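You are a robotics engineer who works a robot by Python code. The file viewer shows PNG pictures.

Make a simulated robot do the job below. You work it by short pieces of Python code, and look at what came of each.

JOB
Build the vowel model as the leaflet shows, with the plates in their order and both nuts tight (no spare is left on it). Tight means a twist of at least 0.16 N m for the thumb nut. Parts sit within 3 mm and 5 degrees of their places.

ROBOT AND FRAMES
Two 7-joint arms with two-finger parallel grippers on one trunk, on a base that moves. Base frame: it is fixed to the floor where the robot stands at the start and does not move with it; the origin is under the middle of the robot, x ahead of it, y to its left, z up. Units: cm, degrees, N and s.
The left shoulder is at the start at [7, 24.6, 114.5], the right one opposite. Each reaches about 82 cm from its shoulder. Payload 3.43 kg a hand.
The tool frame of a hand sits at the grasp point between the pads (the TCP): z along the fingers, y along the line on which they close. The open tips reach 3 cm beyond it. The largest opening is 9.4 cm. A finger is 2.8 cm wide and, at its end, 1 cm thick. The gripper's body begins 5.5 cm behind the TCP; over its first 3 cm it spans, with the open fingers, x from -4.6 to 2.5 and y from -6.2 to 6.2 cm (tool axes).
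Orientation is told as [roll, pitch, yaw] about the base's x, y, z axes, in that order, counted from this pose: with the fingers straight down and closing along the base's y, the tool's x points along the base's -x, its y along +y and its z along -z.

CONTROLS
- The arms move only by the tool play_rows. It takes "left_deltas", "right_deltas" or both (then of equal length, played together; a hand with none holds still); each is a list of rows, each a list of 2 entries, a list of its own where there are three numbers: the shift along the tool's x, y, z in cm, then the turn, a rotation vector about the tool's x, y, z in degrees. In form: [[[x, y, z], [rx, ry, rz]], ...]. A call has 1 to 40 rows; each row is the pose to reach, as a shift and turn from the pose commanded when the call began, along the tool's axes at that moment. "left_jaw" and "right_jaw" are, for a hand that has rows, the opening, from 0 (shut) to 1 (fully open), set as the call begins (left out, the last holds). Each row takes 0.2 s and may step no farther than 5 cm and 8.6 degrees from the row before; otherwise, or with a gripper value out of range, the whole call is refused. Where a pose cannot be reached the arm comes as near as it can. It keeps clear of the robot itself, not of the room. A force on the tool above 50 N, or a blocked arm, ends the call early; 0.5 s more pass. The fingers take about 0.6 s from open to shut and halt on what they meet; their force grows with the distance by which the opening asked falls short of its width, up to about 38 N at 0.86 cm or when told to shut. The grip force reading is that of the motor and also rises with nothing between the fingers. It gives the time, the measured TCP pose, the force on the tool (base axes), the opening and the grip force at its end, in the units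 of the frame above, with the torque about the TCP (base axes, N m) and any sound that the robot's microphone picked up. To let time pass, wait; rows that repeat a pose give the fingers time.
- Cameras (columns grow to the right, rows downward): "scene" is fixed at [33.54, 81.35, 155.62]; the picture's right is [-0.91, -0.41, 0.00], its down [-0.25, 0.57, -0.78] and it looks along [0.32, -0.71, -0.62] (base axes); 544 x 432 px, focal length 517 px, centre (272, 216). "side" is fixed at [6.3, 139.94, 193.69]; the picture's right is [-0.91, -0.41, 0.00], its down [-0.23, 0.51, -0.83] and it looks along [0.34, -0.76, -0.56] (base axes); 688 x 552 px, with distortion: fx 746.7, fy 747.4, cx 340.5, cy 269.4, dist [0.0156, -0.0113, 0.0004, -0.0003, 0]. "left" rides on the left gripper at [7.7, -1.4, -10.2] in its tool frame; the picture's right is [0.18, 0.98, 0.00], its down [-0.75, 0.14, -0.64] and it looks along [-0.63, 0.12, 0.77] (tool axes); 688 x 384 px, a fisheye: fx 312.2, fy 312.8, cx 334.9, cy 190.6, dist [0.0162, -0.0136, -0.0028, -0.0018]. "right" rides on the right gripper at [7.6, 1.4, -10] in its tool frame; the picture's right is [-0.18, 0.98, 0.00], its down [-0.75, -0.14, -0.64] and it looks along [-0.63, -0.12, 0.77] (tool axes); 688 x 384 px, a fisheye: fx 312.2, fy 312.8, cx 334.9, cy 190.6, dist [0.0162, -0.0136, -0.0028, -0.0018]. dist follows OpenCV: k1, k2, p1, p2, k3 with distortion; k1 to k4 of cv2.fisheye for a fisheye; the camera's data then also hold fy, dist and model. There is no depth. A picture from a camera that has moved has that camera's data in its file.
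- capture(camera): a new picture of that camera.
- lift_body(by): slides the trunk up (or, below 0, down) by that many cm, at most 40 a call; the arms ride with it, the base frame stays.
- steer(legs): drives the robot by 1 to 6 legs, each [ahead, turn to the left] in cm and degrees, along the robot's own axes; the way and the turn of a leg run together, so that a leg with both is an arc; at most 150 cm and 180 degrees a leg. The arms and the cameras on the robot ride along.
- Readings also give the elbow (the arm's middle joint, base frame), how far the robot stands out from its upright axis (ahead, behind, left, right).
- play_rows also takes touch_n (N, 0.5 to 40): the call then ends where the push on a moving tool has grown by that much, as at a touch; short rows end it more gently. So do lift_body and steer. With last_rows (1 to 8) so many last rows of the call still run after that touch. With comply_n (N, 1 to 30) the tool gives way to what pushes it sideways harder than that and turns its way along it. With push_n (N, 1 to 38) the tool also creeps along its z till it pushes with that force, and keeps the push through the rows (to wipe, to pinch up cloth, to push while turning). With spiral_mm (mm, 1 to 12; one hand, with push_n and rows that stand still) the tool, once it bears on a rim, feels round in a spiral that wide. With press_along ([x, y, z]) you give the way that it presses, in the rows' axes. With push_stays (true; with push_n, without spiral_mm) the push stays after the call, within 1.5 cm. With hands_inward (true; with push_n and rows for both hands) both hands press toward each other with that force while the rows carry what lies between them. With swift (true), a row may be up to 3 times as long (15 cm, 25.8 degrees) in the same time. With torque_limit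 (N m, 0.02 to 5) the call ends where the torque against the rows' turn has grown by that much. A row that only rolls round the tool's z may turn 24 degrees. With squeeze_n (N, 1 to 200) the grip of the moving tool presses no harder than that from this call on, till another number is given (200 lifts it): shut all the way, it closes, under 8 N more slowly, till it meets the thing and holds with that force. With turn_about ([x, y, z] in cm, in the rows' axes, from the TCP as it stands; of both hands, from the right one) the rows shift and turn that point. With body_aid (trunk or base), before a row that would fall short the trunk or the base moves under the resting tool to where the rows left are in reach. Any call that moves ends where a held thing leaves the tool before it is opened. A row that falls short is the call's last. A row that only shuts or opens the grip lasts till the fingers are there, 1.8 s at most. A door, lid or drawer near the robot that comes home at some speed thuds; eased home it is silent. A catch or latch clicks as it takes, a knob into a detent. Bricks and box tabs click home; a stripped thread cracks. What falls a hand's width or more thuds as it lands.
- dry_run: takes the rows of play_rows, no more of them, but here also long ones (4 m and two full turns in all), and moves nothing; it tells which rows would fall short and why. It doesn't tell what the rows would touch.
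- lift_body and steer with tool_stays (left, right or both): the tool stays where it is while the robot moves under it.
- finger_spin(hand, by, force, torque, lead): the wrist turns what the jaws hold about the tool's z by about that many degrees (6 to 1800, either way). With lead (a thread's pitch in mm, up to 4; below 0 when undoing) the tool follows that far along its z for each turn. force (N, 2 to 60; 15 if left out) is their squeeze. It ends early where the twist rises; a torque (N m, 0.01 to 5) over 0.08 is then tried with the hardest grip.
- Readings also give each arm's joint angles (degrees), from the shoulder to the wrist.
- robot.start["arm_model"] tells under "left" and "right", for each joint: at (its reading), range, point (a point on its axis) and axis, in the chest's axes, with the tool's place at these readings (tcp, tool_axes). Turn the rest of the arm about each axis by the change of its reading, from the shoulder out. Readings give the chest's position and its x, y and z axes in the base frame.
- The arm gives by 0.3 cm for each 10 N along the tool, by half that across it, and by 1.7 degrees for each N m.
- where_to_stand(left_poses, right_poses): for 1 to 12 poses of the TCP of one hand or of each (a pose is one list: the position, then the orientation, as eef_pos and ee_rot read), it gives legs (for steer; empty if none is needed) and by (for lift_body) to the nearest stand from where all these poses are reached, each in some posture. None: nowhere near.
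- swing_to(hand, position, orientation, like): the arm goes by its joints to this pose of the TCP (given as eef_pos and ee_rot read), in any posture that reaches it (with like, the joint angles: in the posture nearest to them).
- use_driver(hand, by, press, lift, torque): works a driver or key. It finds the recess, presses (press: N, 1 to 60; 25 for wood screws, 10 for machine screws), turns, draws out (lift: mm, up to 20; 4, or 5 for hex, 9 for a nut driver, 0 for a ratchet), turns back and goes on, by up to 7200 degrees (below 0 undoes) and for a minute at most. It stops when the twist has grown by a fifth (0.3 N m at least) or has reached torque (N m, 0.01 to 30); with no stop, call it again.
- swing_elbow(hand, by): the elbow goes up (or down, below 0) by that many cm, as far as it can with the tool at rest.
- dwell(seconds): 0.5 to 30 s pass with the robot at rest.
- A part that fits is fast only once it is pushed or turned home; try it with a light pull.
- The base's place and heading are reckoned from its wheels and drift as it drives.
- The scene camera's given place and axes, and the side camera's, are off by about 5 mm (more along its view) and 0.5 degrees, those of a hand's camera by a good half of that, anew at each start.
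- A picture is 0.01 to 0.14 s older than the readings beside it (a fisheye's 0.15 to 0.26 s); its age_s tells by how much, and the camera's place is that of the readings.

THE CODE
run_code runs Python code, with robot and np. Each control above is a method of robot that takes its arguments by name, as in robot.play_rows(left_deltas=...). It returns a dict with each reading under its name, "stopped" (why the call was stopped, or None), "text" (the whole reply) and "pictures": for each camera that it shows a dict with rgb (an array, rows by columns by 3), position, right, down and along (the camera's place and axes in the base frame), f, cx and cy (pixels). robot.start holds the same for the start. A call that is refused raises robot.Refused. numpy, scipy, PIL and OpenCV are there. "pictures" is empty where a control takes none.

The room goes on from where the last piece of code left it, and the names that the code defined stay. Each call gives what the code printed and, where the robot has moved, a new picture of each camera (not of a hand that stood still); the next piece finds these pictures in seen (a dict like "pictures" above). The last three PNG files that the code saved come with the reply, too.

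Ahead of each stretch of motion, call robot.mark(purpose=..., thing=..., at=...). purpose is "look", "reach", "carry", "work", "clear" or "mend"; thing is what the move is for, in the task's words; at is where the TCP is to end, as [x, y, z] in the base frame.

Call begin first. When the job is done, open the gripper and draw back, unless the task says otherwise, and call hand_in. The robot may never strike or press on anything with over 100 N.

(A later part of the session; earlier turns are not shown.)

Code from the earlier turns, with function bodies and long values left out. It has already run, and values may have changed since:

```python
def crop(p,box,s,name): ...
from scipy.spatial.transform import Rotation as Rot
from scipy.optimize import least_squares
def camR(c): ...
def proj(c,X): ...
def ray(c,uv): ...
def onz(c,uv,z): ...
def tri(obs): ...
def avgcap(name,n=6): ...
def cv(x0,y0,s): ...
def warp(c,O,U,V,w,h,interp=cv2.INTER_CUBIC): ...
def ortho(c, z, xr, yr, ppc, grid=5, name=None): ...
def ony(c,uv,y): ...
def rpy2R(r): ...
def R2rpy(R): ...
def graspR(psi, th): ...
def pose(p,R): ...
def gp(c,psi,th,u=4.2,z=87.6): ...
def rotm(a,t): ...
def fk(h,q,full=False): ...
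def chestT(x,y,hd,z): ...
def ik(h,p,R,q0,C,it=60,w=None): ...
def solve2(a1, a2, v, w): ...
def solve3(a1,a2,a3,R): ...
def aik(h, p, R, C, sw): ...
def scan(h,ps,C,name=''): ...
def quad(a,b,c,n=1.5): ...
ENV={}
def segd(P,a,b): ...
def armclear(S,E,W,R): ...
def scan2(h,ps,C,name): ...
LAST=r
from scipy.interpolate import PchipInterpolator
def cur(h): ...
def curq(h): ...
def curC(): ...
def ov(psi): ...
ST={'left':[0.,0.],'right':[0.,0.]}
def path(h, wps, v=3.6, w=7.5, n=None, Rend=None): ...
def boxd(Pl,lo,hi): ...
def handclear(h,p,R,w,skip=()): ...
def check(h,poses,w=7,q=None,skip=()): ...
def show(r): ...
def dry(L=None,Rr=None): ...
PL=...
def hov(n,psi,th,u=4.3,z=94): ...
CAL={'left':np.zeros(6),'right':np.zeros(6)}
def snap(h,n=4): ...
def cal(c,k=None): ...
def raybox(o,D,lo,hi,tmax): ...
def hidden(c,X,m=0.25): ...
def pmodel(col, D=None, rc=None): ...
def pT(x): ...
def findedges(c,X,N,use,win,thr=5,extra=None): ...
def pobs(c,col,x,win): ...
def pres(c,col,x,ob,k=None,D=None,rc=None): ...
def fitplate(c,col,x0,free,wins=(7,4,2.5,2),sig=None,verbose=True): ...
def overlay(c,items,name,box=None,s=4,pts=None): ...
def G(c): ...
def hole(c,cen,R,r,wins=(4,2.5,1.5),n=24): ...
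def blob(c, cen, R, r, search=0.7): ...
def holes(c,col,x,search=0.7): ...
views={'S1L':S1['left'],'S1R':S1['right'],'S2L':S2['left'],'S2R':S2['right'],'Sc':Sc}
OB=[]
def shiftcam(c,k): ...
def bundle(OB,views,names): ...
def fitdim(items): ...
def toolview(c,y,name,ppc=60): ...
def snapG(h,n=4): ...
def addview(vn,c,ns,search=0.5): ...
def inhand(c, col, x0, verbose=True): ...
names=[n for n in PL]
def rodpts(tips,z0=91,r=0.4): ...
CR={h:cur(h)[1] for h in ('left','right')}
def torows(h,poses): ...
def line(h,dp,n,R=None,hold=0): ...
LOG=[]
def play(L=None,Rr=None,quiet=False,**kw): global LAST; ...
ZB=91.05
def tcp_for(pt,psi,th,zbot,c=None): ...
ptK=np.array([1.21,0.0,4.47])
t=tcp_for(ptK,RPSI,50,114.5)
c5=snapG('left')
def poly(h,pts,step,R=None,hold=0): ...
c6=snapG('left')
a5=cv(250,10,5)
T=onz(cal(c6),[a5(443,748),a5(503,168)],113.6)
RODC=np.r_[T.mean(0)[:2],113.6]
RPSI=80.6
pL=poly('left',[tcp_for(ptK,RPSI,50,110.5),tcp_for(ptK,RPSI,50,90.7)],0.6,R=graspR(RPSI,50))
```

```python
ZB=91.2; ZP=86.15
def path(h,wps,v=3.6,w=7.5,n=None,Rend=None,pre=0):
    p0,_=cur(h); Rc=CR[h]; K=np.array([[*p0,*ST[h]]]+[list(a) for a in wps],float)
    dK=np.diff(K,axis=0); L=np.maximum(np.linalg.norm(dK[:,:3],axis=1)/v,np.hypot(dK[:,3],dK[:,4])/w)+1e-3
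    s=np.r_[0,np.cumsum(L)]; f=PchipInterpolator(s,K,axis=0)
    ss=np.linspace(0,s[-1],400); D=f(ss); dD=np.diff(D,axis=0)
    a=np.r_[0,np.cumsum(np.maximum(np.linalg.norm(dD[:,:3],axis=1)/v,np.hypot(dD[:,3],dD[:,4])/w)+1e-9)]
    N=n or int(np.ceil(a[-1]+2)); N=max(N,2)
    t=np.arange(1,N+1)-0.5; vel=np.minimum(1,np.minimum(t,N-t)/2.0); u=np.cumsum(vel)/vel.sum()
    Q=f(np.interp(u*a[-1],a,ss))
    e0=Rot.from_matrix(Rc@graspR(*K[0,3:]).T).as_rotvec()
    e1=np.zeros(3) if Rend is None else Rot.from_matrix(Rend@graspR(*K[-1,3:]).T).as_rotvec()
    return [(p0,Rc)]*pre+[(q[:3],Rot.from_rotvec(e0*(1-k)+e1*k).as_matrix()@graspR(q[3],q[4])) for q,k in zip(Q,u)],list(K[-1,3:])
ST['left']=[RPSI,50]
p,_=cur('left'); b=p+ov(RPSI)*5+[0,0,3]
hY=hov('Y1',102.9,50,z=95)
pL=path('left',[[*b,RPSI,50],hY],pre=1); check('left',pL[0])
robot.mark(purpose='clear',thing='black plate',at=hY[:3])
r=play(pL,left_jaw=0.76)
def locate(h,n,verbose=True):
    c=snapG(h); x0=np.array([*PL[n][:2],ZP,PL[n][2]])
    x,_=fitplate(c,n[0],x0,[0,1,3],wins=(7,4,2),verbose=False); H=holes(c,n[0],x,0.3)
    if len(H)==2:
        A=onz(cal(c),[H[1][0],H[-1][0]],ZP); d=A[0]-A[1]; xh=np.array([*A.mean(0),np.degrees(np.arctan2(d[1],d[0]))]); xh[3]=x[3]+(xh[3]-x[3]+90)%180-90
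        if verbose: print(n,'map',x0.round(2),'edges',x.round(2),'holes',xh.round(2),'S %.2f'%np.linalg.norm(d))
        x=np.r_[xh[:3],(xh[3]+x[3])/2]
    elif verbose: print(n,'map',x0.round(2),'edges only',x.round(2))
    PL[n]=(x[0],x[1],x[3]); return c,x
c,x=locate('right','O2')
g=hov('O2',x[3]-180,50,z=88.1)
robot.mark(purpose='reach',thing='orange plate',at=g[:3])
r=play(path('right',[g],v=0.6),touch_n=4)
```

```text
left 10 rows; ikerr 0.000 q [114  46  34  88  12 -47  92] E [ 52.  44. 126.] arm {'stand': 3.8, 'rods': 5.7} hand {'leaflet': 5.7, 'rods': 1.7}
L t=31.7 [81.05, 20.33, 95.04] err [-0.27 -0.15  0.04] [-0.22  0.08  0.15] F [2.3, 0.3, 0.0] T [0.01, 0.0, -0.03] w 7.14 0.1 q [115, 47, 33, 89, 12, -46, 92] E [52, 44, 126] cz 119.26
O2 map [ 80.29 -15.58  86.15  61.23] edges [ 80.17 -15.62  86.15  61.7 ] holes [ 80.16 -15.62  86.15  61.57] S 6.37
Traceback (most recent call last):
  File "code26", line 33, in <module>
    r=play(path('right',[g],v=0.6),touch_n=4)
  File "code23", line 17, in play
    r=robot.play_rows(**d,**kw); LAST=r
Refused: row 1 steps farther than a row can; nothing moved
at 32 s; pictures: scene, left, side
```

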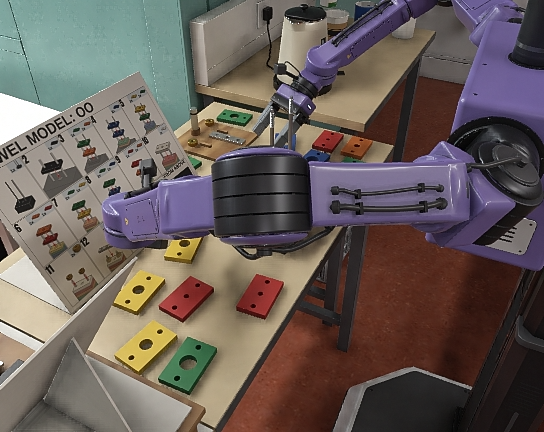

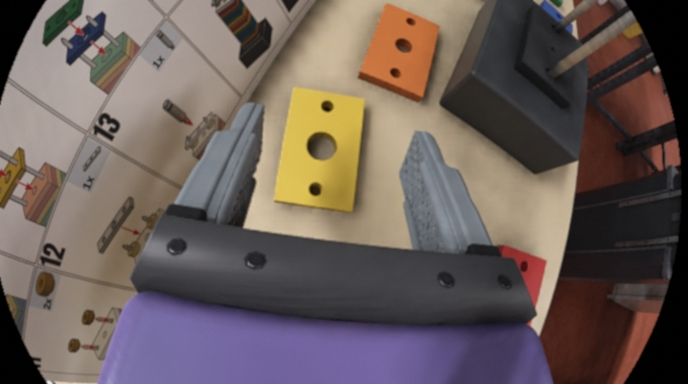

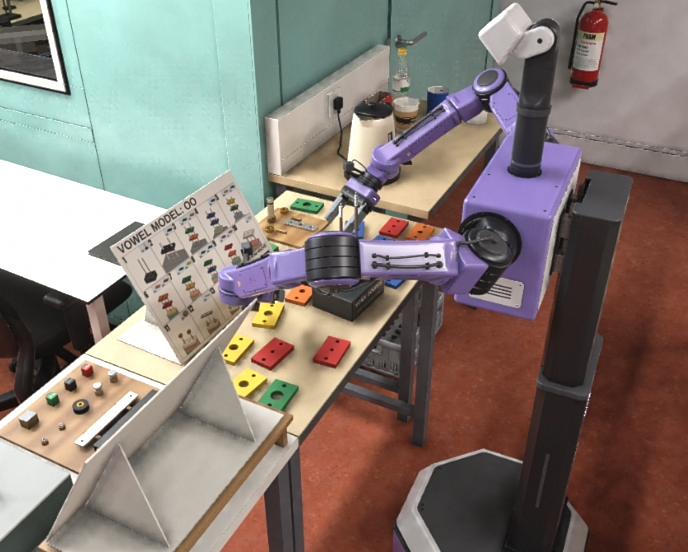

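```python
def _tag(f):
    def g(h,*a,**k):
        o=f(h,*a,**k); return (o[0],o[1],h)
    return g
path,line,poly=_tag(path),_tag(line),_tag(poly)
_play,_dry=play,dry
def _split(pl):
    d={p[2]:p for p in pl}; assert len(d)==len(pl); return d.get('left'),d.get('right')
def play(*pl,**kw): return _play(*_split(pl),**kw)
def dry(*pl): return _dry(*_split(pl))
pR=path('right',[g],v=0.6); check('right',pR[0])
r=play(pR,touch_n=4)
```

```text
right 14 rows; ikerr 0.000 q [100  57  46 100 -14 -19 101] E [ 49. -48. 120.] arm {} hand {}
R t=35.2 [78.1, -19.53, 88.13] err [-0.02 -0.12  0.03] [-0.18  0.1  -0.13] F [-0.4, 0.4, -0.5] T [-0.02, 0.0, 0.0] w 7.09 0.1 q [101, 56, 44, 100, -14, -19, 100] E [49, -48, 121] cz 119.26
at 35 s; pictures: scene, right, side
```

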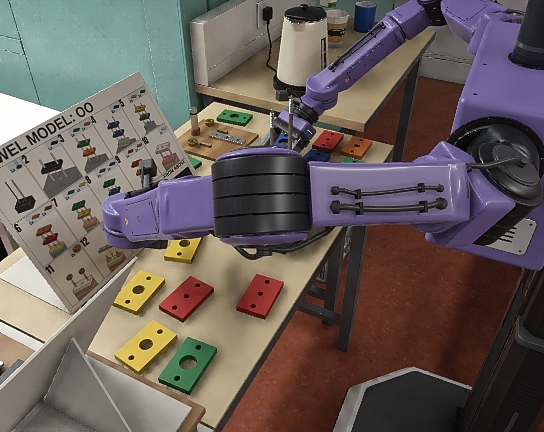

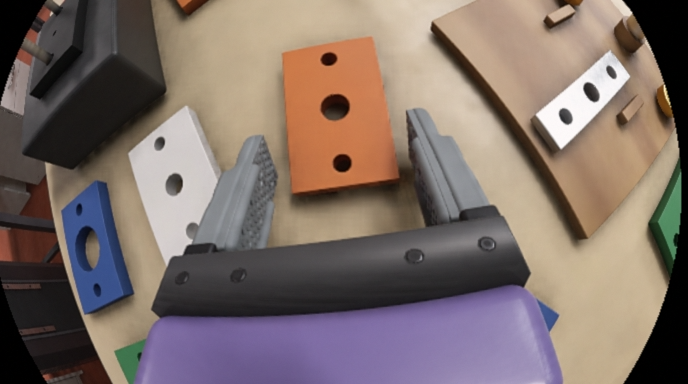

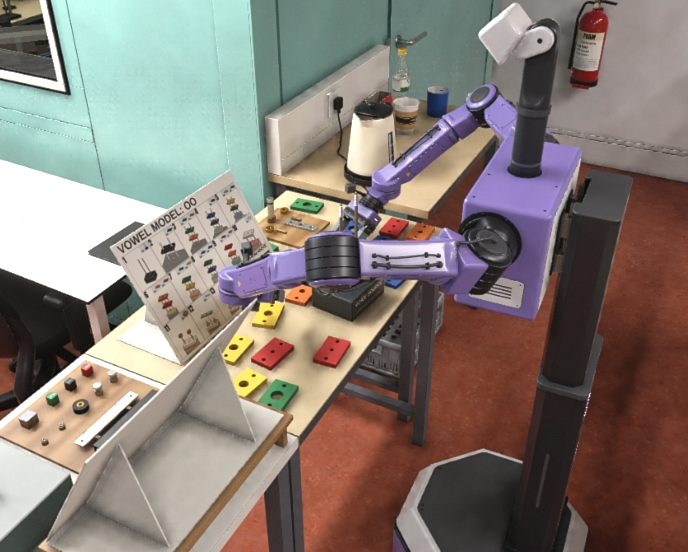

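```python
c=snapG('right'); print(addview('S5R',c,['O2','W','B1'])); xO,ptO,_=inhand(c,'O',[*PL['O2'][:2],ZP,PL['O2'][2]])
t=RODC+ov(RPSI-180)*(4.3+5.5)+ov(RPSI-90)*5.3
pR=path('right',[[78.1,-19.5,93,-118.4,50],[75,-16,108,-108,50],[73,-13,117,-102,50],[t[0],t[1],119,RPSI-180,50]],pre=1); check('right',pR[0]); dry(pR)
robot.mark(purpose='carry',thing='orange plate',at=[t[0],t[1],119])
r=play(pR,right_jaw=0.0)
c7_=snapG('right'); x2,pt2,Rt2=inhand(c7_,'O',[*(c7_['tp']+c7_['tR']@ptO),RPSI])
def tips(): return np.array([RODC+ov(RPSI)*3.2,RODC-ov(RPSI)*3.2])
overlay(c7_,[('O',x2)],'a.png',box=(210,10,430,220),s=5,pts=tips())
```

```text
5
plate O [ 8.010e+01 -1.564e+01  8.579e+01  6.159e+01 -1.000e-02  2.900e-01] bias 0.04 holes [-1, 0, 1] n 49 cost 1.0 in tool [ 1.04 -0.09  4.85]
right 14 rows; ikerr 0.000 q [150  47  41 114  -2 -49 135] E [ 44. -45. 136.] arm {} hand {'rods': 5.4}
dry: every row is in reach
R t=38.8 [71.02, -8.18, 119.01] err [0.06 0.12 0.01] [0.04 0.25 0.11] F [-0.3, 0.3, -1.3] T [0.03, -0.01, 0.02] w 5.46 38.1 q [150, 47, 41, 114, -2, -49, 136] E [44, -45, 137] cz 119.4
plate O [ 71.69  -3.89 116.71  80.49   0.26  -0.36] bias 0.03 holes [-1, 0, 1] n 37 cost 0.7 in tool [ 1.03 -0.02  4.81]
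at 39 s; pictures: scene, right, side, a.png
```

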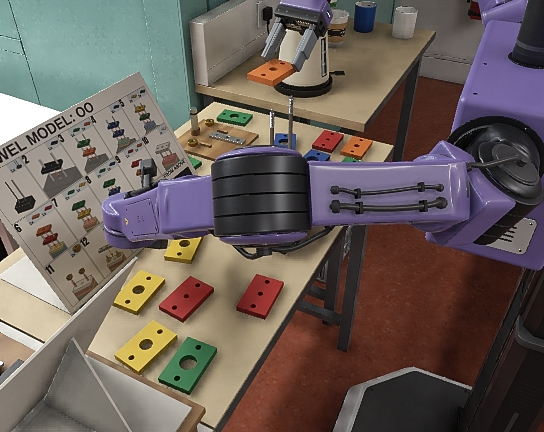

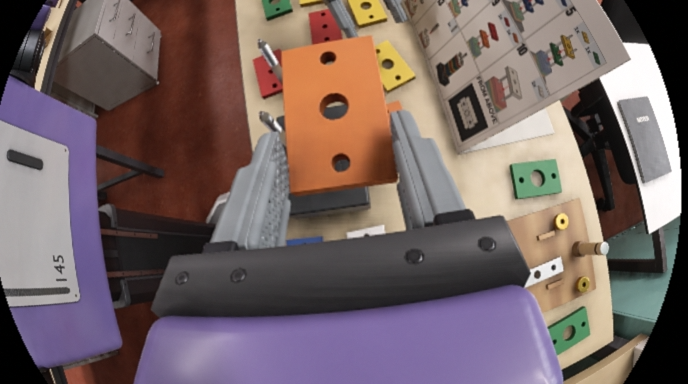

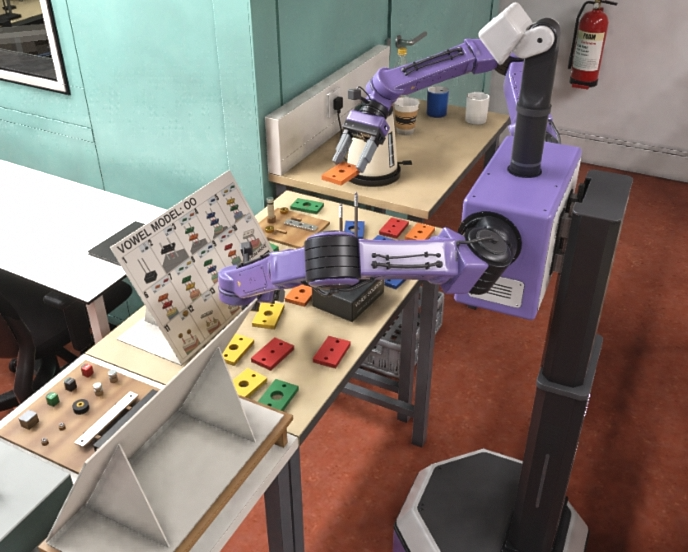

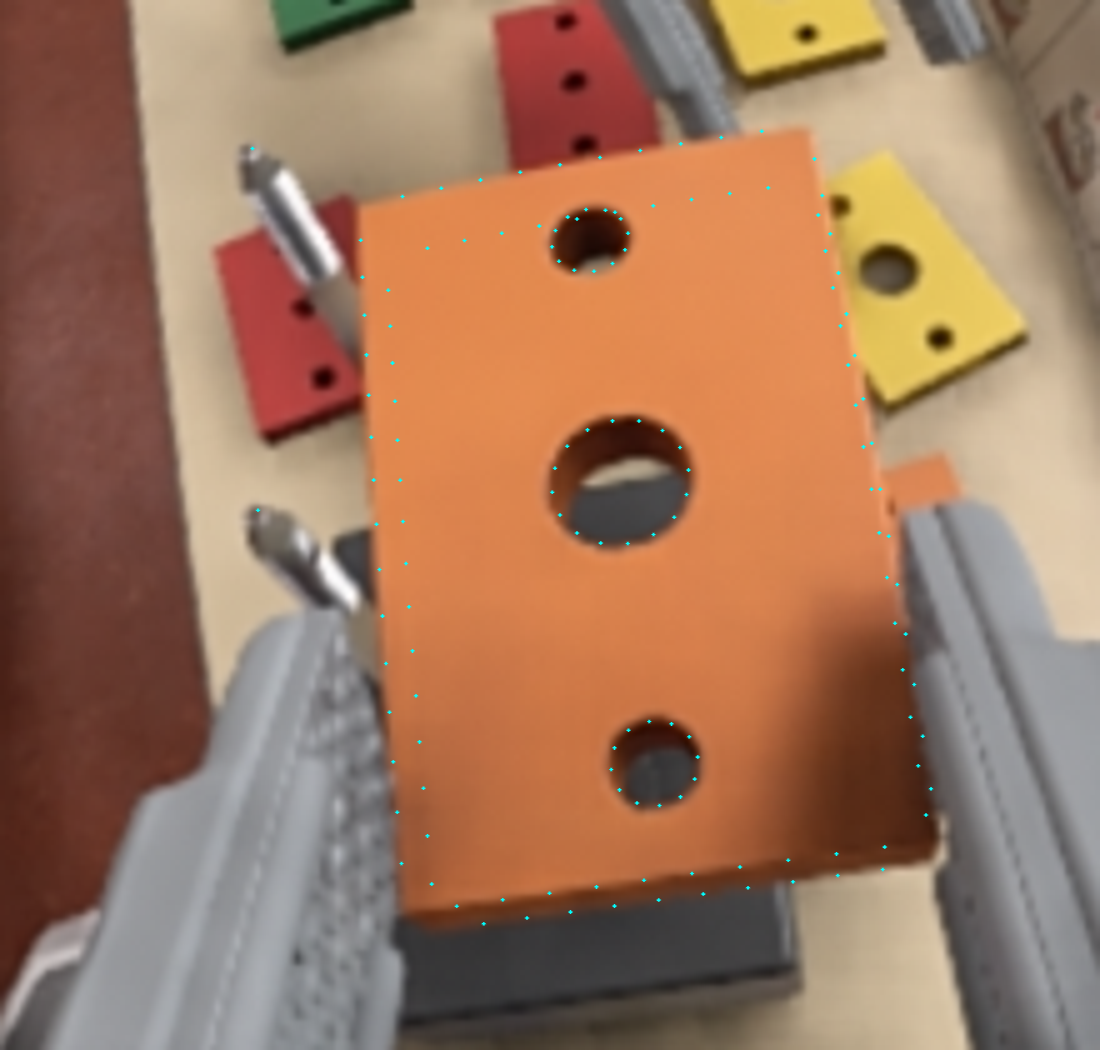

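```python
np.set_printoptions(suppress=True,linewidth=170)
print(addview('S6R',c7_,['R1','R2','Y1','G4','G3']))
cY=snapG('left'); print(addview('S7L',cY,['Y1','O1','R1']))
def bundle(OB,views,names,sf=0.02):
    vn=list(views); idx={n:[a for a in OB if a[0]==n] for n in vn}; NV=18
    def unpack(v): return v[:6],v[6:12],v[12],v[13],v[14:18],v[NV:NV+6*len(vn)].reshape(-1,6),v[NV+6*len(vn):].reshape(-1,3)
    def f(v,raw=False):
        kl,kr,z,S,ff,dv,pp=unpack(v); r=[]; pri=[]
        for i,n in enumerate(vn):
            c=views[n]
            if 'hand' in c:
                j=0 if c['hand']=='left' else 1; cc=shiftcam(cal(c,(kl,kr)[j]),dv[i]); cc['f']=c['f']*(1+ff[j]); cc['fy']=c['fy']*(1+ff[j]); pri.append(dv[i]/[.04,.04,.04,.06,.06,.06])
            else: cc=shiftcam(c,dv[i]); pri.append(dv[i]/[.7,.7,.7,.5,.5,.5])
            o=idx[n]
            if not o: continue
            q=pp[[names.index(a[1]) for a in o]]; s=np.array([a[2] for a in o])*S/2
            r.append(proj(cc,np.c_[q[:,0]+s*np.cos(np.radians(q[:,2])),q[:,1]+s*np.sin(np.radians(q[:,2])),z+0*s])-np.array([a[3] for a in o]))
        if raw: return r
        pc=lambda k:np.r_[(k[:3]-(k[:3]@AL)*AL)/0.25,(k[:3]@AL)/0.7,k[3:]/0.3]
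        return np.r_[np.vstack(r).ravel()/0.2,pc(kl),pc(kr),ff/sf,np.ravel(pri),((pp-np.array([PL[n] for n in names]))/[2,2,10]).ravel()]
    v0=np.r_[CAL['left'],CAL['right'],86.1,6.4,np.zeros(4),np.zeros(6*len(vn)),np.ravel([PL[n] for n in names])]
    s=least_squares(f,v0,loss='soft_l1',f_scale=2); sd=np.sqrt(np.diag(np.linalg.inv(s.jac.T@s.jac)))
    print('cost',s.cost,'sd',sd[:16].round(3)); print('rms',[round(float(np.sqrt((a**2).mean())),2) for a in f(s.x,True)])
    return unpack(s.x)
AL=np.array([-.63,0,.77])
for sf in (1e-5,0.02):
    kl,kr,z,S,ff,dv,pp=bundle(OB,views,names,sf); print(kl.round(2),kr.round(2),z,S,ff.round(4)); print(dv.round(2))
```

```text
7
4
cost 52.7302262394402 sd [0.09  0.064 0.101 0.074 0.092 0.075 0.08  0.052 0.094 0.063 0.08  0.073 0.089 0.011 0.    0.   ]
rms [0.07, 0.08, 0.08, 0.07, 0.13, 0.08, 0.1, 0.06, 0.11, 0.03]
[ 0.07  0.14 -0.2   0.26 -0.01  0.08] [ 0.58 -0.03 -0.94  0.1   0.16  0.06] 86.1505234634174 6.419432836838504 [-0.  0. -0. -0.]
[[-0.04 -0.    0.02 -0.04  0.05  0.01]
 [ 0.04  0.   -0.06 -0.01  0.02 -0.02]
 [ 0.04  0.05  0.    0.05 -0.05 -0.01]
 [-0.06 -0.03 -0.01 -0.1   0.    0.42]
 [ 0.68 -0.61  0.17  0.14  0.24 -0.14]
 [-0.04 -0.06 -0.09 -0.01  0.01 -0.03]
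 [-0.02  0.04  0.02  0.03  0.05 -0.  ]
 [ 0.07  0.04  0.08  0.06 -0.02 -0.07]
 [-0.01 -0.02  0.02  0.    0.01 -0.06]
 [ 0.01 -0.01  0.01 -0.01 -0.01  0.01]]
cost 48.063605202556985 sd [0.088 0.064 0.097 0.076 0.09  0.077 0.087 0.055 0.107 0.072 0.081 0.073 0.089 0.011 0.002 0.002]
rms [0.07, 0.07, 0.09, 0.09, 0.13, 0.07, 0.1, 0.05, 0.11, 0.07]
[ 0.02  0.16 -0.15  0.21 -0.05  0.06] [ 0.65 -0.07 -1.07  0.09  0.18  0.05] 86.20868000024197 6.430191158643816 [-0.0047  0.0003  0.      0.    ]
[[-0.02 -0.01 -0.02 -0.05  0.04  0.  ]
 [ 0.03 -0.   -0.04 -0.01  0.02 -0.03]
 [ 0.04  0.06  0.01  0.05 -0.05 -0.01]
 [-0.06 -0.03 -0.03 -0.11 -0.    0.39]
 [ 0.53 -0.46  0.37  0.15  0.23 -0.13]
 [-0.05 -0.04 -0.04 -0.01  0.02 -0.03]
 [-0.02  0.02  0.01  0.02  0.06 -0.01]
 [ 0.08  0.03  0.05  0.05 -0.02 -0.08]
 [-0.01 -0.01  0.03  0.01  0.01 -0.04]
 [ 0.01  0.    0.02 -0.01 -0.01  0.01]]
at 39 s; pictures: none, as the robot has not moved
```

```python
OB=[o for o in OB if o[0]!='S2R']; S2R=views.pop('S2R')
kl,kr,z,S,ff,dv,pp=bundle(OB,views,names,1e-5); print(kl.round(2),kr.round(2),z,S); print(dv.round(2))
CAL['right']=kr.copy(); PL.update({n:tuple(p) for n,p in zip(names,pp) if n not in('K','O2')})
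x2,pt2,Rt2=inhand(c7_,'O',[*(c7_['tp']+c7_['tR']@ptO),RPSI])
a5=cv(210,10,5)
for z in (113.4,113.6,113.8):
    T=onz(cal(c7_),[a5(249,153),a5(256,516)],z); print(z,T.mean(0).round(2),np.linalg.norm(T[0]-T[1]).round(2),np.degrees(np.arctan2(*(T[0]-T[1])[[1,0]])).round(1))
print(RODC)
crop(c7_,(245,30,295,135),12,'a.png')
```

```text
cost 35.574923582583764 sd [0.094 0.065 0.103 0.076 0.095 0.077 0.084 0.054 0.099 0.065 0.089 0.077 0.091 0.012 0.    0.   ]
rms [0.08, 0.07, 0.08, 0.13, 0.08, 0.1, 0.07, 0.12, 0.04]
[ 0.08  0.15 -0.2   0.24 -0.02  0.11] [ 0.62 -0.   -0.93  0.08  0.17  0.15] 86.15975415359408 6.41577026974644
[[-0.05 -0.    0.02 -0.06  0.05  0.01]
 [ 0.04  0.   -0.05 -0.03  0.    0.03]
 [ 0.04  0.05 -0.    0.05 -0.05 -0.01]
 [ 0.73 -0.61  0.17  0.14  0.24 -0.18]
 [-0.03 -0.06 -0.09 -0.    0.01 -0.03]
 [-0.02  0.04  0.01  0.03  0.06 -0.  ]
 [ 0.02  0.02  0.05  0.04 -0.02 -0.01]
 [-0.01 -0.03  0.01 -0.03  0.01 -0.03]
 [ 0.01 -0.01  0.01 -0.01 -0.01 -0.  ]]
plate O [ 71.67  -3.81 117.    80.26   0.23  -0.35] bias 0.03 holes [-1, 0, 1] n 36 cost 0.7 in tool [ 1.3  -0.06  4.67]
113.4 [ 67.14   2.62 113.4 ] 6.57 80.6
113.6 [ 67.19   2.47 113.6 ] 6.5 80.6
113.8 [ 67.24   2.32 113.8 ] 6.43 80.6
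[ 67.32745995   2.23303046 113.6       ]
at 39 s; pictures: a.png
```

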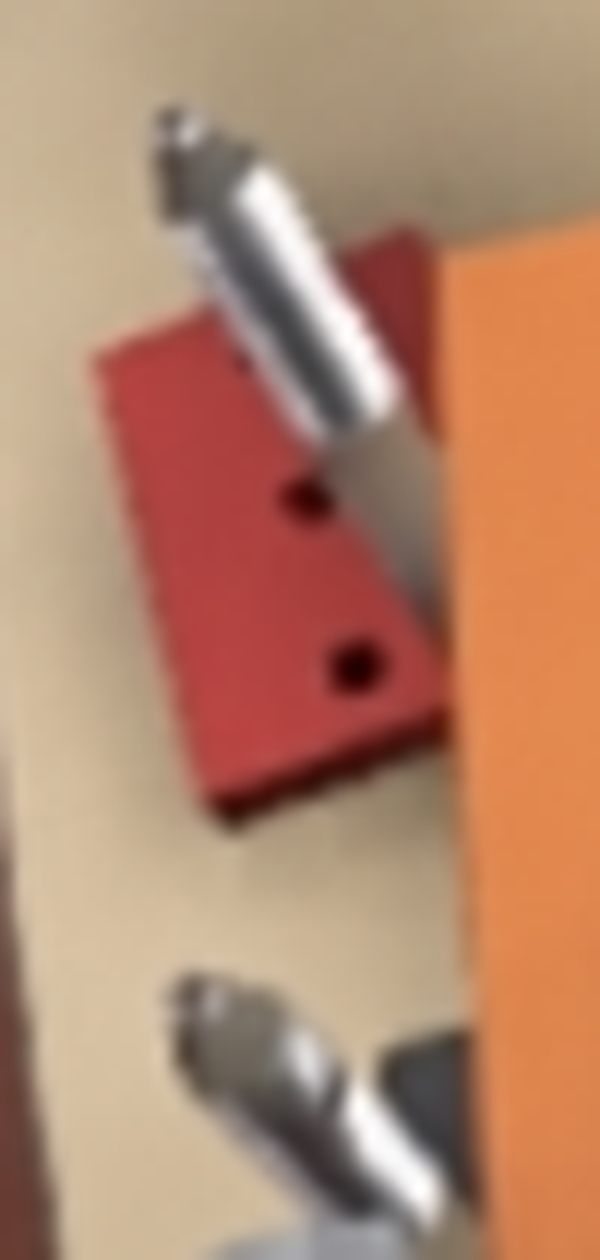

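```python
ROD={'left':[RODC[0],RODC[1],80.6],'right':[67.26,2.30,80.6]}
NST=1
def target(h,pt,Rt,zbot,psi_sign):
    # tool pose that holds the plate level on the rods; psi_sign: 0 = hand on the +y side, 1 = on the -y side
    a=ROD[h][2]-180*psi_sign; th=ST[h][1]; R=graspR(a,th); ax=R@Rt[:,0]
    dy=(np.degrees(np.arctan2(ax[1],ax[0]))-a+90)%180-90; a-=np.clip(dy,-1,1)*0.7; R=graspR(a,th)
    return np.array([ROD[h][0],ROD[h][1],zbot+1.2])-R@pt,R,a
def thread(h,pt,Rt,side,ff=(0,0),touch=4):
    zb=ZB+1.2*NST; p1,R,a=target(h,pt,Rt,114.15,side); p2,_,_=target(h,pt,Rt,zb-0.35,side); p2[:2]+=ff
    pl=poly(h,[p1,p2],0.62,R=R); pl=(pl[0],[a,ST[h][1]],h)
    r=play(pl,touch_n=touch); p,Rm=cur(h); e=p+Rm@pt
    print('   plate bottom %.2f (expected %.2f), centre'%(e[2]-1.2,zb),e[:2].round(2)); return abs(e[2]-1.2-zb)<0.3
t,R,a=target('right',pt2,Rt2,114.7,1); print(a)
robot.mark(purpose='carry',thing='orange plate',at=target('right',pt2,Rt2,ZB+1.2,1)[0].tolist())
r=play(path('right',[[*t,a,50]],v=2.2))
ok=thread('right',pt2,Rt2,1)
```

```text
-99.08721852249987
R t=40.5 [66.43, -2.16, 117.93] err [-0.19 -0.09  0.02] [ 0.18 -0.16  0.13] F [0.9, 0.2, -1.0] T [-0.03, 0.0, 0.02] w 5.46 38.4 q [151, 42, 44, 123, -4, -35, 138] E [44, -42, 139] cz 119.36
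R t=50.4 [66.57, -2.12, 95.63] err [-0.05 -0.05  0.37] [ 0.19 -0.09  0.31] F [0.2, 0.1, 2.0] T [-0.04, 0.05, 0.01] w 5.46 37.8 q [117, 38, 41, 122, -19, -8, 111] E [54, -41, 128] cz 119.45
   ! ["stopped in row 37 (right hand): the force on the tool changed by as much as was asked; the commanded pose now lies on the row's line, as far along as the tool got"]
   plate bottom 92.44 (expected 92.40), centre [67.19  2.26]
at 50 s; pictures: scene, right, side
```

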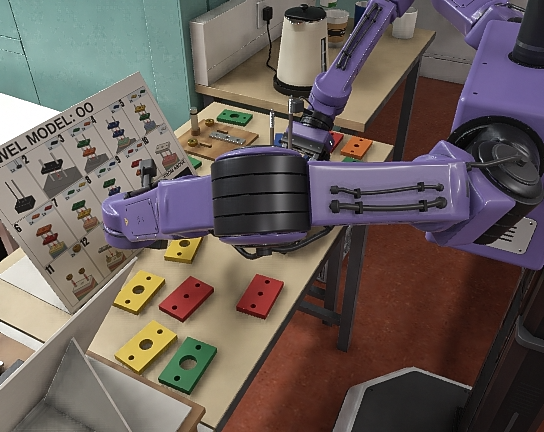

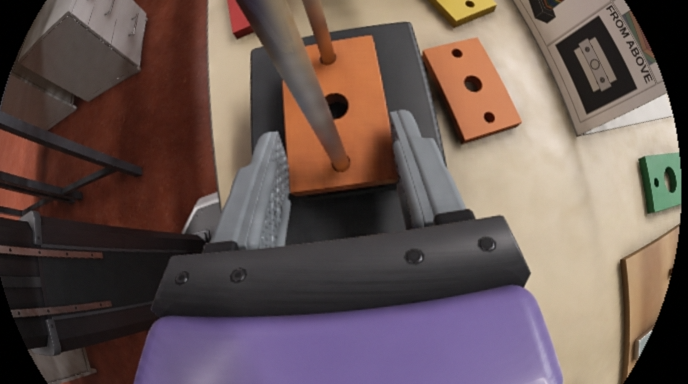

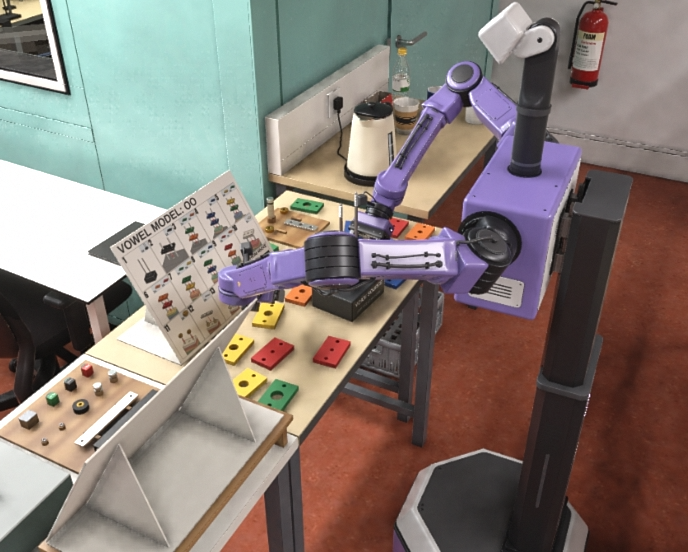

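```python
def flow(h,wps,v=3.6,w=7.5,pre=0,v0=0.22,v1=0.16,acc=0.5,Rend=None):
    p0,_=cur(h); Rc=CR[h]; K=np.array([[*p0,*ST[h]]]+[list(a) for a in wps],float)
    cost=lambda d:np.maximum(np.linalg.norm(d[:,:3],axis=1)/v,np.hypot(d[:,3],d[:,4])/w)+1e-9
    s=np.r_[0,np.cumsum(cost(np.diff(K,axis=0))+1e-3)]; f=PchipInterpolator(s,K,axis=0)
    ss=np.linspace(0,s[-1],600); a=np.r_[0,np.cumsum(cost(np.diff(f(ss),axis=0)))]
    am=(a[1:]+a[:-1])/2; vel=np.minimum(1,np.minimum(v0+acc*am,v1+acc*(a[-1]-am))); t=np.r_[0,np.cumsum(np.diff(a)/vel)]
    N=int(np.ceil(t[-1])); tt=np.arange(1,N+1)/N*t[-1]; Q=f(np.interp(tt,t,ss)); u=np.interp(tt,t,a)/a[-1]
    e0=Rot.from_matrix(Rc@graspR(*K[0,3:]).T).as_rotvec(); e1=np.zeros(3) if Rend is None else Rot.from_matrix(Rend@graspR(*K[-1,3:]).T).as_rotvec()
    return [(p0,Rc)]*pre+[(q[:3],Rot.from_rotvec(e0*(1-k)+e1*k).as_matrix()@graspR(q[3],q[4])) for q,k in zip(Q,u)],list(K[-1,3:]),h
def setstack():
    o=ov(80.6); l=ov(-9.4); c=np.array([67.3,2.25,0]); Z=np.array([0,0,1.])
    def box(a,b,z0,z1): 
        P0=c-o*a-l*b; return np.r_[quad(P0+Z*z1,P0+2*a*o+Z*z1,P0+2*b*l+Z*z1,1),quad(P0+Z*z0,P0+2*a*o+Z*z0,P0+Z*z1,1),quad(P0+2*b*l+Z*z0,P0+2*b*l+2*a*o+Z*z0,P0+2*b*l+Z*z1,1),quad(P0+Z*z0,P0+2*b*l+Z*z0,P0+Z*z1,1),quad(P0+2*a*o+Z*z0,P0+2*a*o+2*b*l+Z*z0,P0+2*a*o+Z*z1,1)]
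    ENV['base']=box(7.1,6.1,85,91.2); ENV['stack']=box(4.4,2.75,91.2,ZB+1.2*NST)
def plateclear(poses,pt,Rt):
    best={}
    for p,R in poses:
        c=p+R@pt; M=R@Rt
        for k,Pp in ENV.items(): best[k]=min(best.get(k,99),boxd((Pp-c)@M,[-4.4,-2.75,-1.2],[4.4,2.75,0]))
    print('   plate clearance',{k:round(float(d),1) for k,d in best.items() if d<6})
def psi_of(n,near): return near+(PL[n][2]-near+90)%180-90
def zgrasp(th): return 85.0+3*np.cos(np.radians(th))+1.4*np.sin(np.radians(th))+0.15
def down(n,psi,th,u=4.3,hz=5.5):
    return [hov(n,psi,th,u,zgrasp(th)+hz),hov(n,psi,th,u,zgrasp(th)+hz*0.45),hov(n,psi,th,u,zgrasp(th))]
def out(h,d=5,up=2.5):
    return [*(cur(h)[0]+ov(ST[h][0])*d+[0,0,up]),*ST[h]]
NST=2; setstack(); ROD['right']=[67.23,2.28,80.7]
ps=psi_of('G2',-100); W_=down('G2',ps,50)
pR=flow('right',[out('right'),[62,-21,98,ps,50]]+W_,pre=1); check('right',pR[0][3:]); 
robot.mark(purpose='reach',thing='green plate',at=W_[-1][:3])
r=play(pR,right_jaw=0.76)
c=snapG('right'); xg,ptg,Rtg=inhand(c,'G',[*PL['G2'][:2],ZP,PL['G2'][2]])
```

```text
right 12 rows; ikerr 0.000 q [154  71 -20 120   0 -40  69] E [ 38. -52. 126.] arm {'rtable': 6.5} hand {'rtable': 5.1, 'rods': 4.1, 'base': 3.8, 'stack': 3.2}
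R t=54.2 [59.84, -28.26, 88.26] err [ 0.33 -0.04  0.11] [0.11 0.05 0.2 ] F [-0.5, 1.0, 0.1] T [0.01, -0.02, 0.0] w 7.17 0.0 q [149, 66, -17, 119, 8, -40, 63] E [39, -51, 127] cz 119.36
plate G [ 60.3  -23.9   86.16  81.3    0.3    0.48] bias 0.03 holes [-1, 0, 1] n 47 cost 1.0 in tool [ 1.2  -0.18  4.71]
at 54 s; pictures: scene, right, side
```

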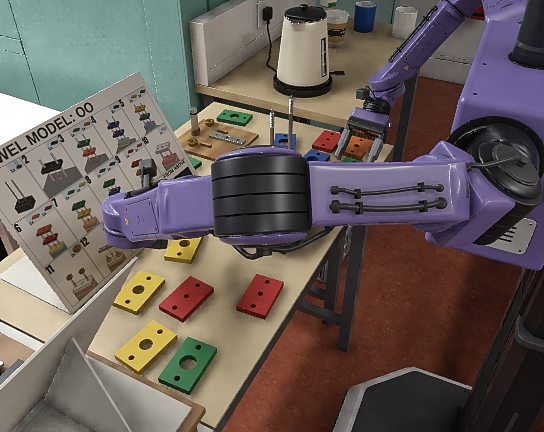

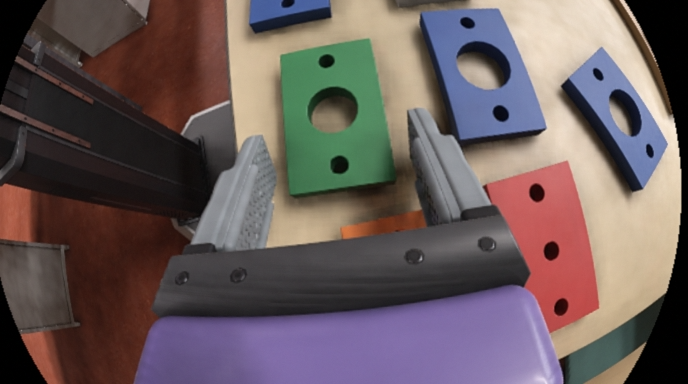

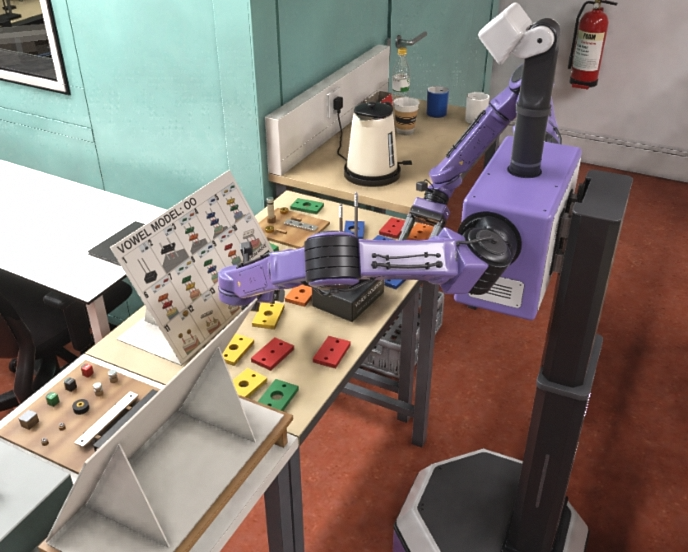

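```python
def carry_plan(h,pt,Rt,side,via=(),lift=4,turn=0):
    pt=np.array([pt[0],-0.04 if h=='right' else 0,pt[2]]); th=ST[h][1]; a=ROD[h][2]-180*side; R=graspR(a,th)
    t=np.array([ROD[h][0],ROD[h][1],114.9+1.2])-R@pt; p,_=cur(h); a+=turn
    W=[[*(p+[0,0,lift]),*ST[h]]]+[list(v) for v in via]+[[*(t+ov(a)*9.5+[0,0,0.6]),a,th],[*(t+ov(a)*3.5+[0,0,1.4]),a,th],[*t,a,th]]
    pl=flow(h,W,pre=1,v0=0.35,v1=0.25); check(h,pl[0],w=5.5); plateclear(pl[0],pt,R.T@pT([0,0,0,a])[1]); return pl,pt,t
def carry(h,col,name,pl,pt,t):
    robot.mark(purpose='carry',thing=name,at=[t[0],t[1],t[2]-114.9+ZB+1.2*NST])
    r=play(pl,**{h+'_jaw':0.0}); c=snapG(h); x,pt2,Rt2=inhand(c,col,[*(c['tp']+c['tR']@pt),ROD[h][2]])
    good=(not r['stopped']) and abs(r[h+'_gripper_width']-5.47)<0.12 and np.linalg.norm(pt2-pt)<0.2 and abs(x[5])<2.5 and abs(x[4])<2
    return good,pt2,Rt2,c,x
pl,pt,t=carry_plan('right',ptg,Rtg,1,via=[[62,-22,106,-99,50]])
good,pt2,Rt2,c,x=carry('right','G','green plate',pl,pt,t); print(good)
if good: ok=thread('right',pt2,Rt2,1)
```

```text
right 17 rows; ikerr 0.182 q [170 -23   1 116 108 -91  89] E [ 39. -13. 145.] arm {'rtable': 6.5} hand {'rtable': 5.0, 'rods': 3.0}
   plate clearance {'rods': 1.1}
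R t=57.4 [63.44, -16.93, 113.61] err [ -3.12 -14.88  -4.6 ] [0.11 0.05 0.38] F [0.2, -0.2, -0.6] T [-0.06, 0.0, -0.02] w 5.49 37.7 q [170, -19, -20, 132, 101, -97, 71] E [39, -16, 146] cz 119.5
   ! ["right hand out of reach, approached as far as the arm can: row 11 (row 11: the arm would meet the robot's body; short by 2.4 cm and 0.0 degrees)"]
plate G [ 63.94 -12.67 111.5   81.41   0.34   0.13] bias 0.04 holes [-1, 0, 1] n 36 cost 1.7 in tool [ 1.13 -0.16  4.64]
True
Traceback (most recent call last):
  File "code33", line 14, in <module>
    if good: ok=thread('right',pt2,Rt2,1)
                ~~~~~~^^^^^^^^^^^^^^^^^^^
  File "code31", line 12, in thread
    r=play(pl,touch_n=touch); p,Rm=cur(h); e=p+Rm@pt
  File "code27", line 10, in play
    def play(*pl,**kw): return _play(*_split(pl),**kw)
                               ~~~~~^^^^^^^^^^^^^^^^^^
  File "code23", line 17, in play
    r=robot.play_rows(**d,**kw); LAST=r
Refused: the rows must be a list of 1 to 40 entries
at 57 s; pictures: scene, right, side
```

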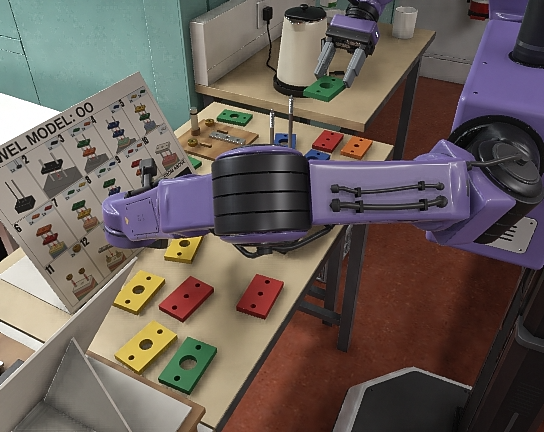

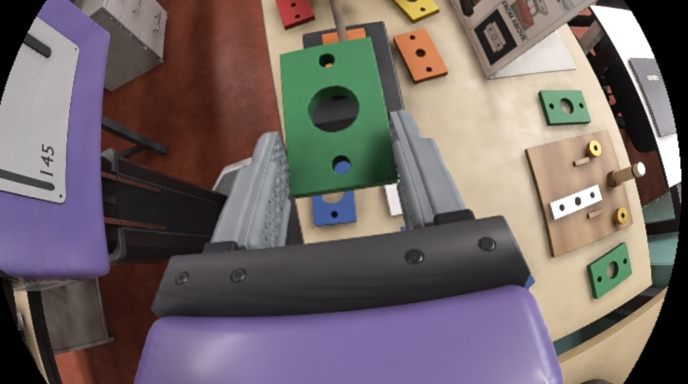

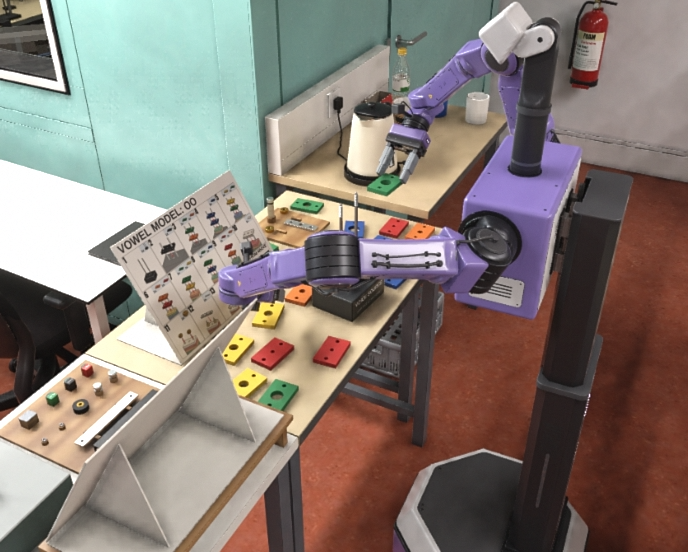

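```python
C=curC(); q0=curq('right'); print(q0)
def jpath(h,q0,q1,n=30):
    C=curC(); out=[]
    for k in np.linspace(0,1,n):
        p,R,pts,_=fk(h,q0+(q1-q0)*k,True); out.append((C[0]+C[1]@p,C[1]@R,pts@C[1].T+C[0]))
    return out
def jcheck(h,q1,w=7,pt=None,Rt=None,show=True):
    J=jpath(h,curq(h),q1); b={}; bh={}
    for p,R,pw in J:
        for k,d in armclear(pw[1],pw[3],pw[5],R).items(): b[k]=min(b.get(k,99),d)
        for k,d in handclear(h,p,R,w).items(): bh[k]=min(bh.get(k,99),round(d,1))
    print('  arm',{k:float(d) for k,d in b.items() if d<10},'hand',{k:float(d) for k,d in bh.items() if d<8})
    if show: print(np.array([np.r_[p,R2rpy(R)] for p,R,_ in J[::4]]).round(0))
    if pt is not None: plateclear([(p,R) for p,R,_ in J],pt,Rt)
a=ROD['right'][2]-180; R=graspR(a,50)
for off,dz in ((0,2.0),(6,2.0)):
    tt=t+ov(a)*off+[0,0,dz]
    for sw in (35,45):
        for q,E in aik('right',tt,R,C,sw):
            if q[5]<0: print(off,sw,q.round(),E.round()); jcheck('right',q,5.5,pt2,Rt2)
```

```text
[169.7 -18.7 -19.7 131.9 101.2 -97.2  70.9]
0 35 [165.  29.  32. 121.  28. -39. 117.] [ 41. -37. 144.]
  arm {} hand {'rods': 0.8}
[[  64.  -17.  114.    0.   50.  -99.]
 [  63.  -15.  112.  -12.   47. -107.]
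 [  62.  -13.  111.  -19.   44. -110.]
 [  62.  -11.  110.  -22.   41. -110.]
 [  62.   -9.  111.  -20.   40. -108.]
 [  63.   -6.  112.  -16.   40. -106.]
 [  64.   -4.  115.  -10.   43. -103.]
 [  66.   -2.  119.   -2.   48. -100.]]
   plate clearance {'rods': 0.0}
0 45 [159.  37.  39. 121.   9. -38. 131.] [ 42. -40. 141.]
  arm {'rods': 9.5} hand {'rods': 0.0}
[[  64.  -17.  114.    0.   50.  -99.]
 [  62.  -15.  111.  -17.   46. -109.]
 [  60.  -13.  109.  -25.   40. -111.]
 [  60.  -10.  109.  -27.   37. -110.]
 [  60.   -8.  109.  -25.   35. -107.]
 [  61.   -6.  111.  -20.   36. -104.]
 [  63.   -4.  114.  -12.   41. -102.]
 [  66.   -2.  119.   -3.   48. -100.]]
   plate clearance {'rods': 0.0}
0 45 [ -21.  143. -141.  121.    9.  -38.  131.] [ 42. -40. 141.]
  arm {} hand {'rods': 4.4}
[[  64.  -17.  114.    0.   50.  -99.]
 [  58.  -29.  100.  -41.   33. -154.]
 [  37.  -37.   90.  -48.   -9.  179.]
 [  10.  -38.   98.  -22.  -53.  142.]
 [  -2.  -30.  124.   66.  -50.   49.]
 [  12.  -17.  149.   89.   -3.   17.]
 [  42.   -6.  151.   81.   44.   -9.]
 [  64.   -2.  128.   13.   57.  -85.]]
   plate clearance {'rods': 3.1}
at 57 s; pictures: none, as the robot has not moved
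```

```python
p,Rm=cur('right')
print([(sw,q.round().astype(int).tolist()) for sw in range(-30,70,10) for q,E in aik('right',p,Rm,C,sw) if q[5]<0 and q[0]>100])
for off,dz,lx in ((9,1.5,2),(11,1.0,2)):
    tt=t+ov(a)*off+[lx,0,dz]
    for sw in (42,):
        for q,E in aik('right',tt,R,C,sw):
            if q[5]<0 and q[0]>100: print(off,sw,tt,q.round(),E.round()); jcheck('right',q,5.5,pt2,Rt2)
```

```text
[]
at 57 s; pictures: none, as the robot has not moved
```

```python
for nm,tt in (('now',p),('off9',t+ov(a)*9+[2,0,1.5]),('off9x5',t+ov(a)*9+[5,0,1.5]),('off11x5',t+ov(a)*11+[5,0,0])):
    print(nm,tt.round(1),[(sw,q.round().astype(int).tolist()) for sw in range(-30,90,15) for q,E in aik('right',tt,R,C,sw) if q[5]<0])
tt=t+ov(a)*10+[5,0,1.5]
for q,E in aik('right',tt,R,C,50):
    if q[5]<0 and q[0]>100: print(tt,q.round(),E.round()); jcheck('right',q,5.5,pt2,Rt2); qq=q
```

```text
now [ 63.4 -16.9 113.6] []
off9 [ 67.1 -10.9 119.7] [(60, [162, 54, 32, 122, -1, -51, 136]), (75, [145, 64, 53, 122, -19, -57, 153]), (75, [-36, 116, -127, 122, -19, -57, 153])]
off9x5 [ 70.1 -10.9 119.7] [(30, [170, 27, 13, 116, 42, -55, 103]), (45, [165, 40, 23, 116, 20, -51, 118]), (60, [155, 51, 36, 116, -1, -52, 135]), (60, [-25, 129, -144, 116, -1, -52, 135]), (75, [138, 61, 57, 116, -18, -58, 151]), (75, [-42, 119, -123, 116, -18, -58, 151])]
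off11x5 [ 69.8 -12.9 118.2] [(-15, [170, -13, -11, 118, 95, -90, 84]), (45, [166, 41, 18, 118, 21, -52, 114]), (60, [158, 53, 30, 118, 0, -53, 131]), (75, [141, 64, 51, 118, -17, -58, 148]), (75, [-39, 116, -129, 118, -17, -58, 148])]
[ 69.94579449 -11.91633059 119.71201958] [164.  44.  24. 116.  14. -52. 122.] [ 40. -44. 140.]
  arm {} hand {'rods': 7.6}
[[  64.  -17.  114.    0.   50.  -99.]
 [  62.  -16.  112.  -14.   48. -107.]
 [  62.  -14.  111.  -22.   45. -109.]
 [  62.  -13.  111.  -25.   43. -109.]
 [  62.  -12.  112.  -23.   42. -106.]
 [  64.  -12.  113.  -19.   43. -104.]
 [  66.  -11.  115.  -11.   45. -101.]
 [  69.  -12.  119.   -3.   49. -100.]]
   plate clearance {'rods': 1.9}
at 57 s; pictures: none, as the robot has not moved
```

```python
tt=t+ov(a)*13+[7,0,1.0]
qq=[q for q,E in aik('right',tt,R,C,55) if q[5]<0 and q[0]>100][0]; print(tt,qq.round()); jcheck('right',qq,5.5,pt2,Rt2,show=False)
robot.mark(purpose='mend',thing='green plate',at=tt.tolist())
r=robot.swing_to(hand='right',position=tt.tolist(),orientation=R2rpy(R).tolist(),like=qq.tolist()); LAST=r; show(r)
CR['right']=R.copy(); ST['right']=[a,50]
CP={}
```

```text
[ 71.46098302 -14.87689773 119.21201958] [161.  49.  24. 113.  10. -57. 124.]
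  arm {} hand {}
   plate clearance {'rods': 3.6}
Traceback (most recent call last):
  File "code37", line 5, in <module>
    r=robot.swing_to(hand='right',position=tt.tolist(),orientation=R2rpy(R).tolist(),like=qq.tolist()); LAST=r; show(r)
Refused: it found no way there; nothing moved
at 57 s; pictures: scene, side
```

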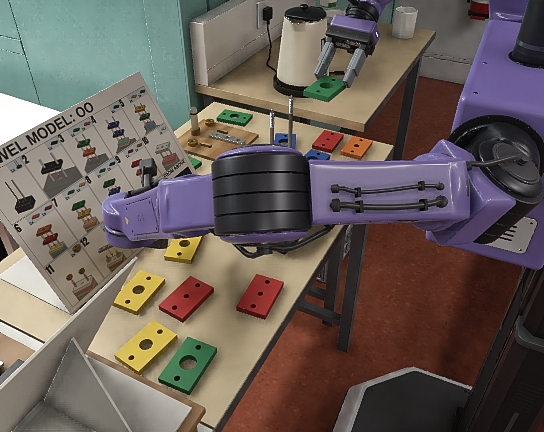

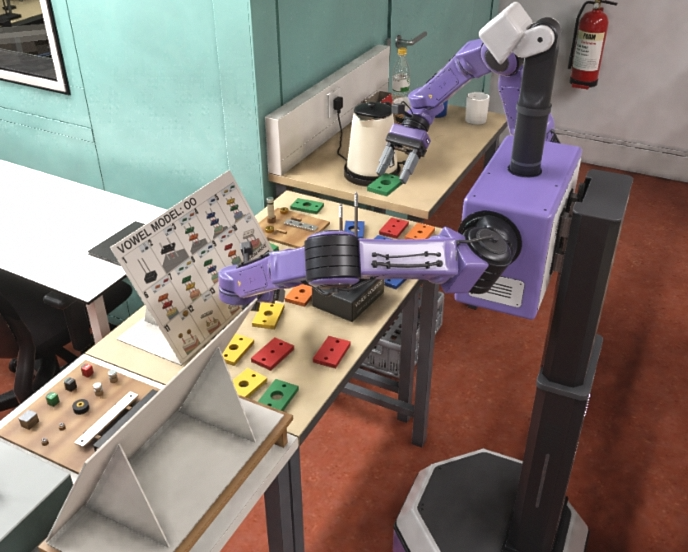

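```python
for tg in ([73,-16,114],[76,-16,113],[78,-15,114],[72,-18,110]):
    pl=flow('right',[[*tg,a,50]],v=2.5); q=check('right',pl[0],w=5.5); dry(pl)
    print(tg,[(sw,q.round().astype(int)[:3].tolist()) for sw in range(-30,75,15) for q,E in aik('right',tg,R,C,sw) if q[5]<0 and q[0]>90])
```

```text
right 8 rows; ikerr 0.000 q [157 -15 -18 112 102 -95  78] E [ 45. -18. 144.] arm {} hand {}
dry: every row is in reach
[73, -16, 114] [(-30, [154, -23, -24]), (-15, [158, -10, -15]), (0, [161, 3, -8]), (15, [162, 16, -1]), (30, [161, 29, 7]), (45, [158, 42, 16]), (60, [151, 54, 29])]
right 9 rows; ikerr 0.000 q [151 -14 -19 105 102 -94  79] E [ 48. -19. 143.] arm {} hand {}
dry: every row is in reach
[76, -16, 113] [(-30, [148, -21, -25]), (-15, [153, -9, -15]), (0, [155, 3, -7]), (15, [156, 16, 1]), (30, [154, 28, 10]), (45, [151, 41, 20]), (60, [142, 52, 34])]
right 10 rows; ikerr 0.000 q [150 -13 -18 100 102 -94  83] E [ 48. -19. 143.] arm {} hand {}
dry: every row is in reach
[78, -15, 114] [(-30, [147, -21, -24]), (-15, [151, -9, -14]), (0, [153, 3, -5]), (15, [153, 15, 3]), (30, [151, 27, 13]), (45, [147, 39, 24]), (60, [138, 49, 39])]
right 8 rows; ikerr 0.000 q [152 -14 -21 114 103 -94  70] E [ 47. -19. 143.] arm {} hand {}
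dry: every row is in reach
[72, -18, 110] [(-30, [149, -21, -26]), (-15, [154, -8, -18]), (0, [157, 5, -11]), (15, [159, 18, -4]), (30, [159, 31, 3]), (45, [157, 44, 11]), (60, [151, 57, 23])]
at 57 s; pictures: scene, side
```

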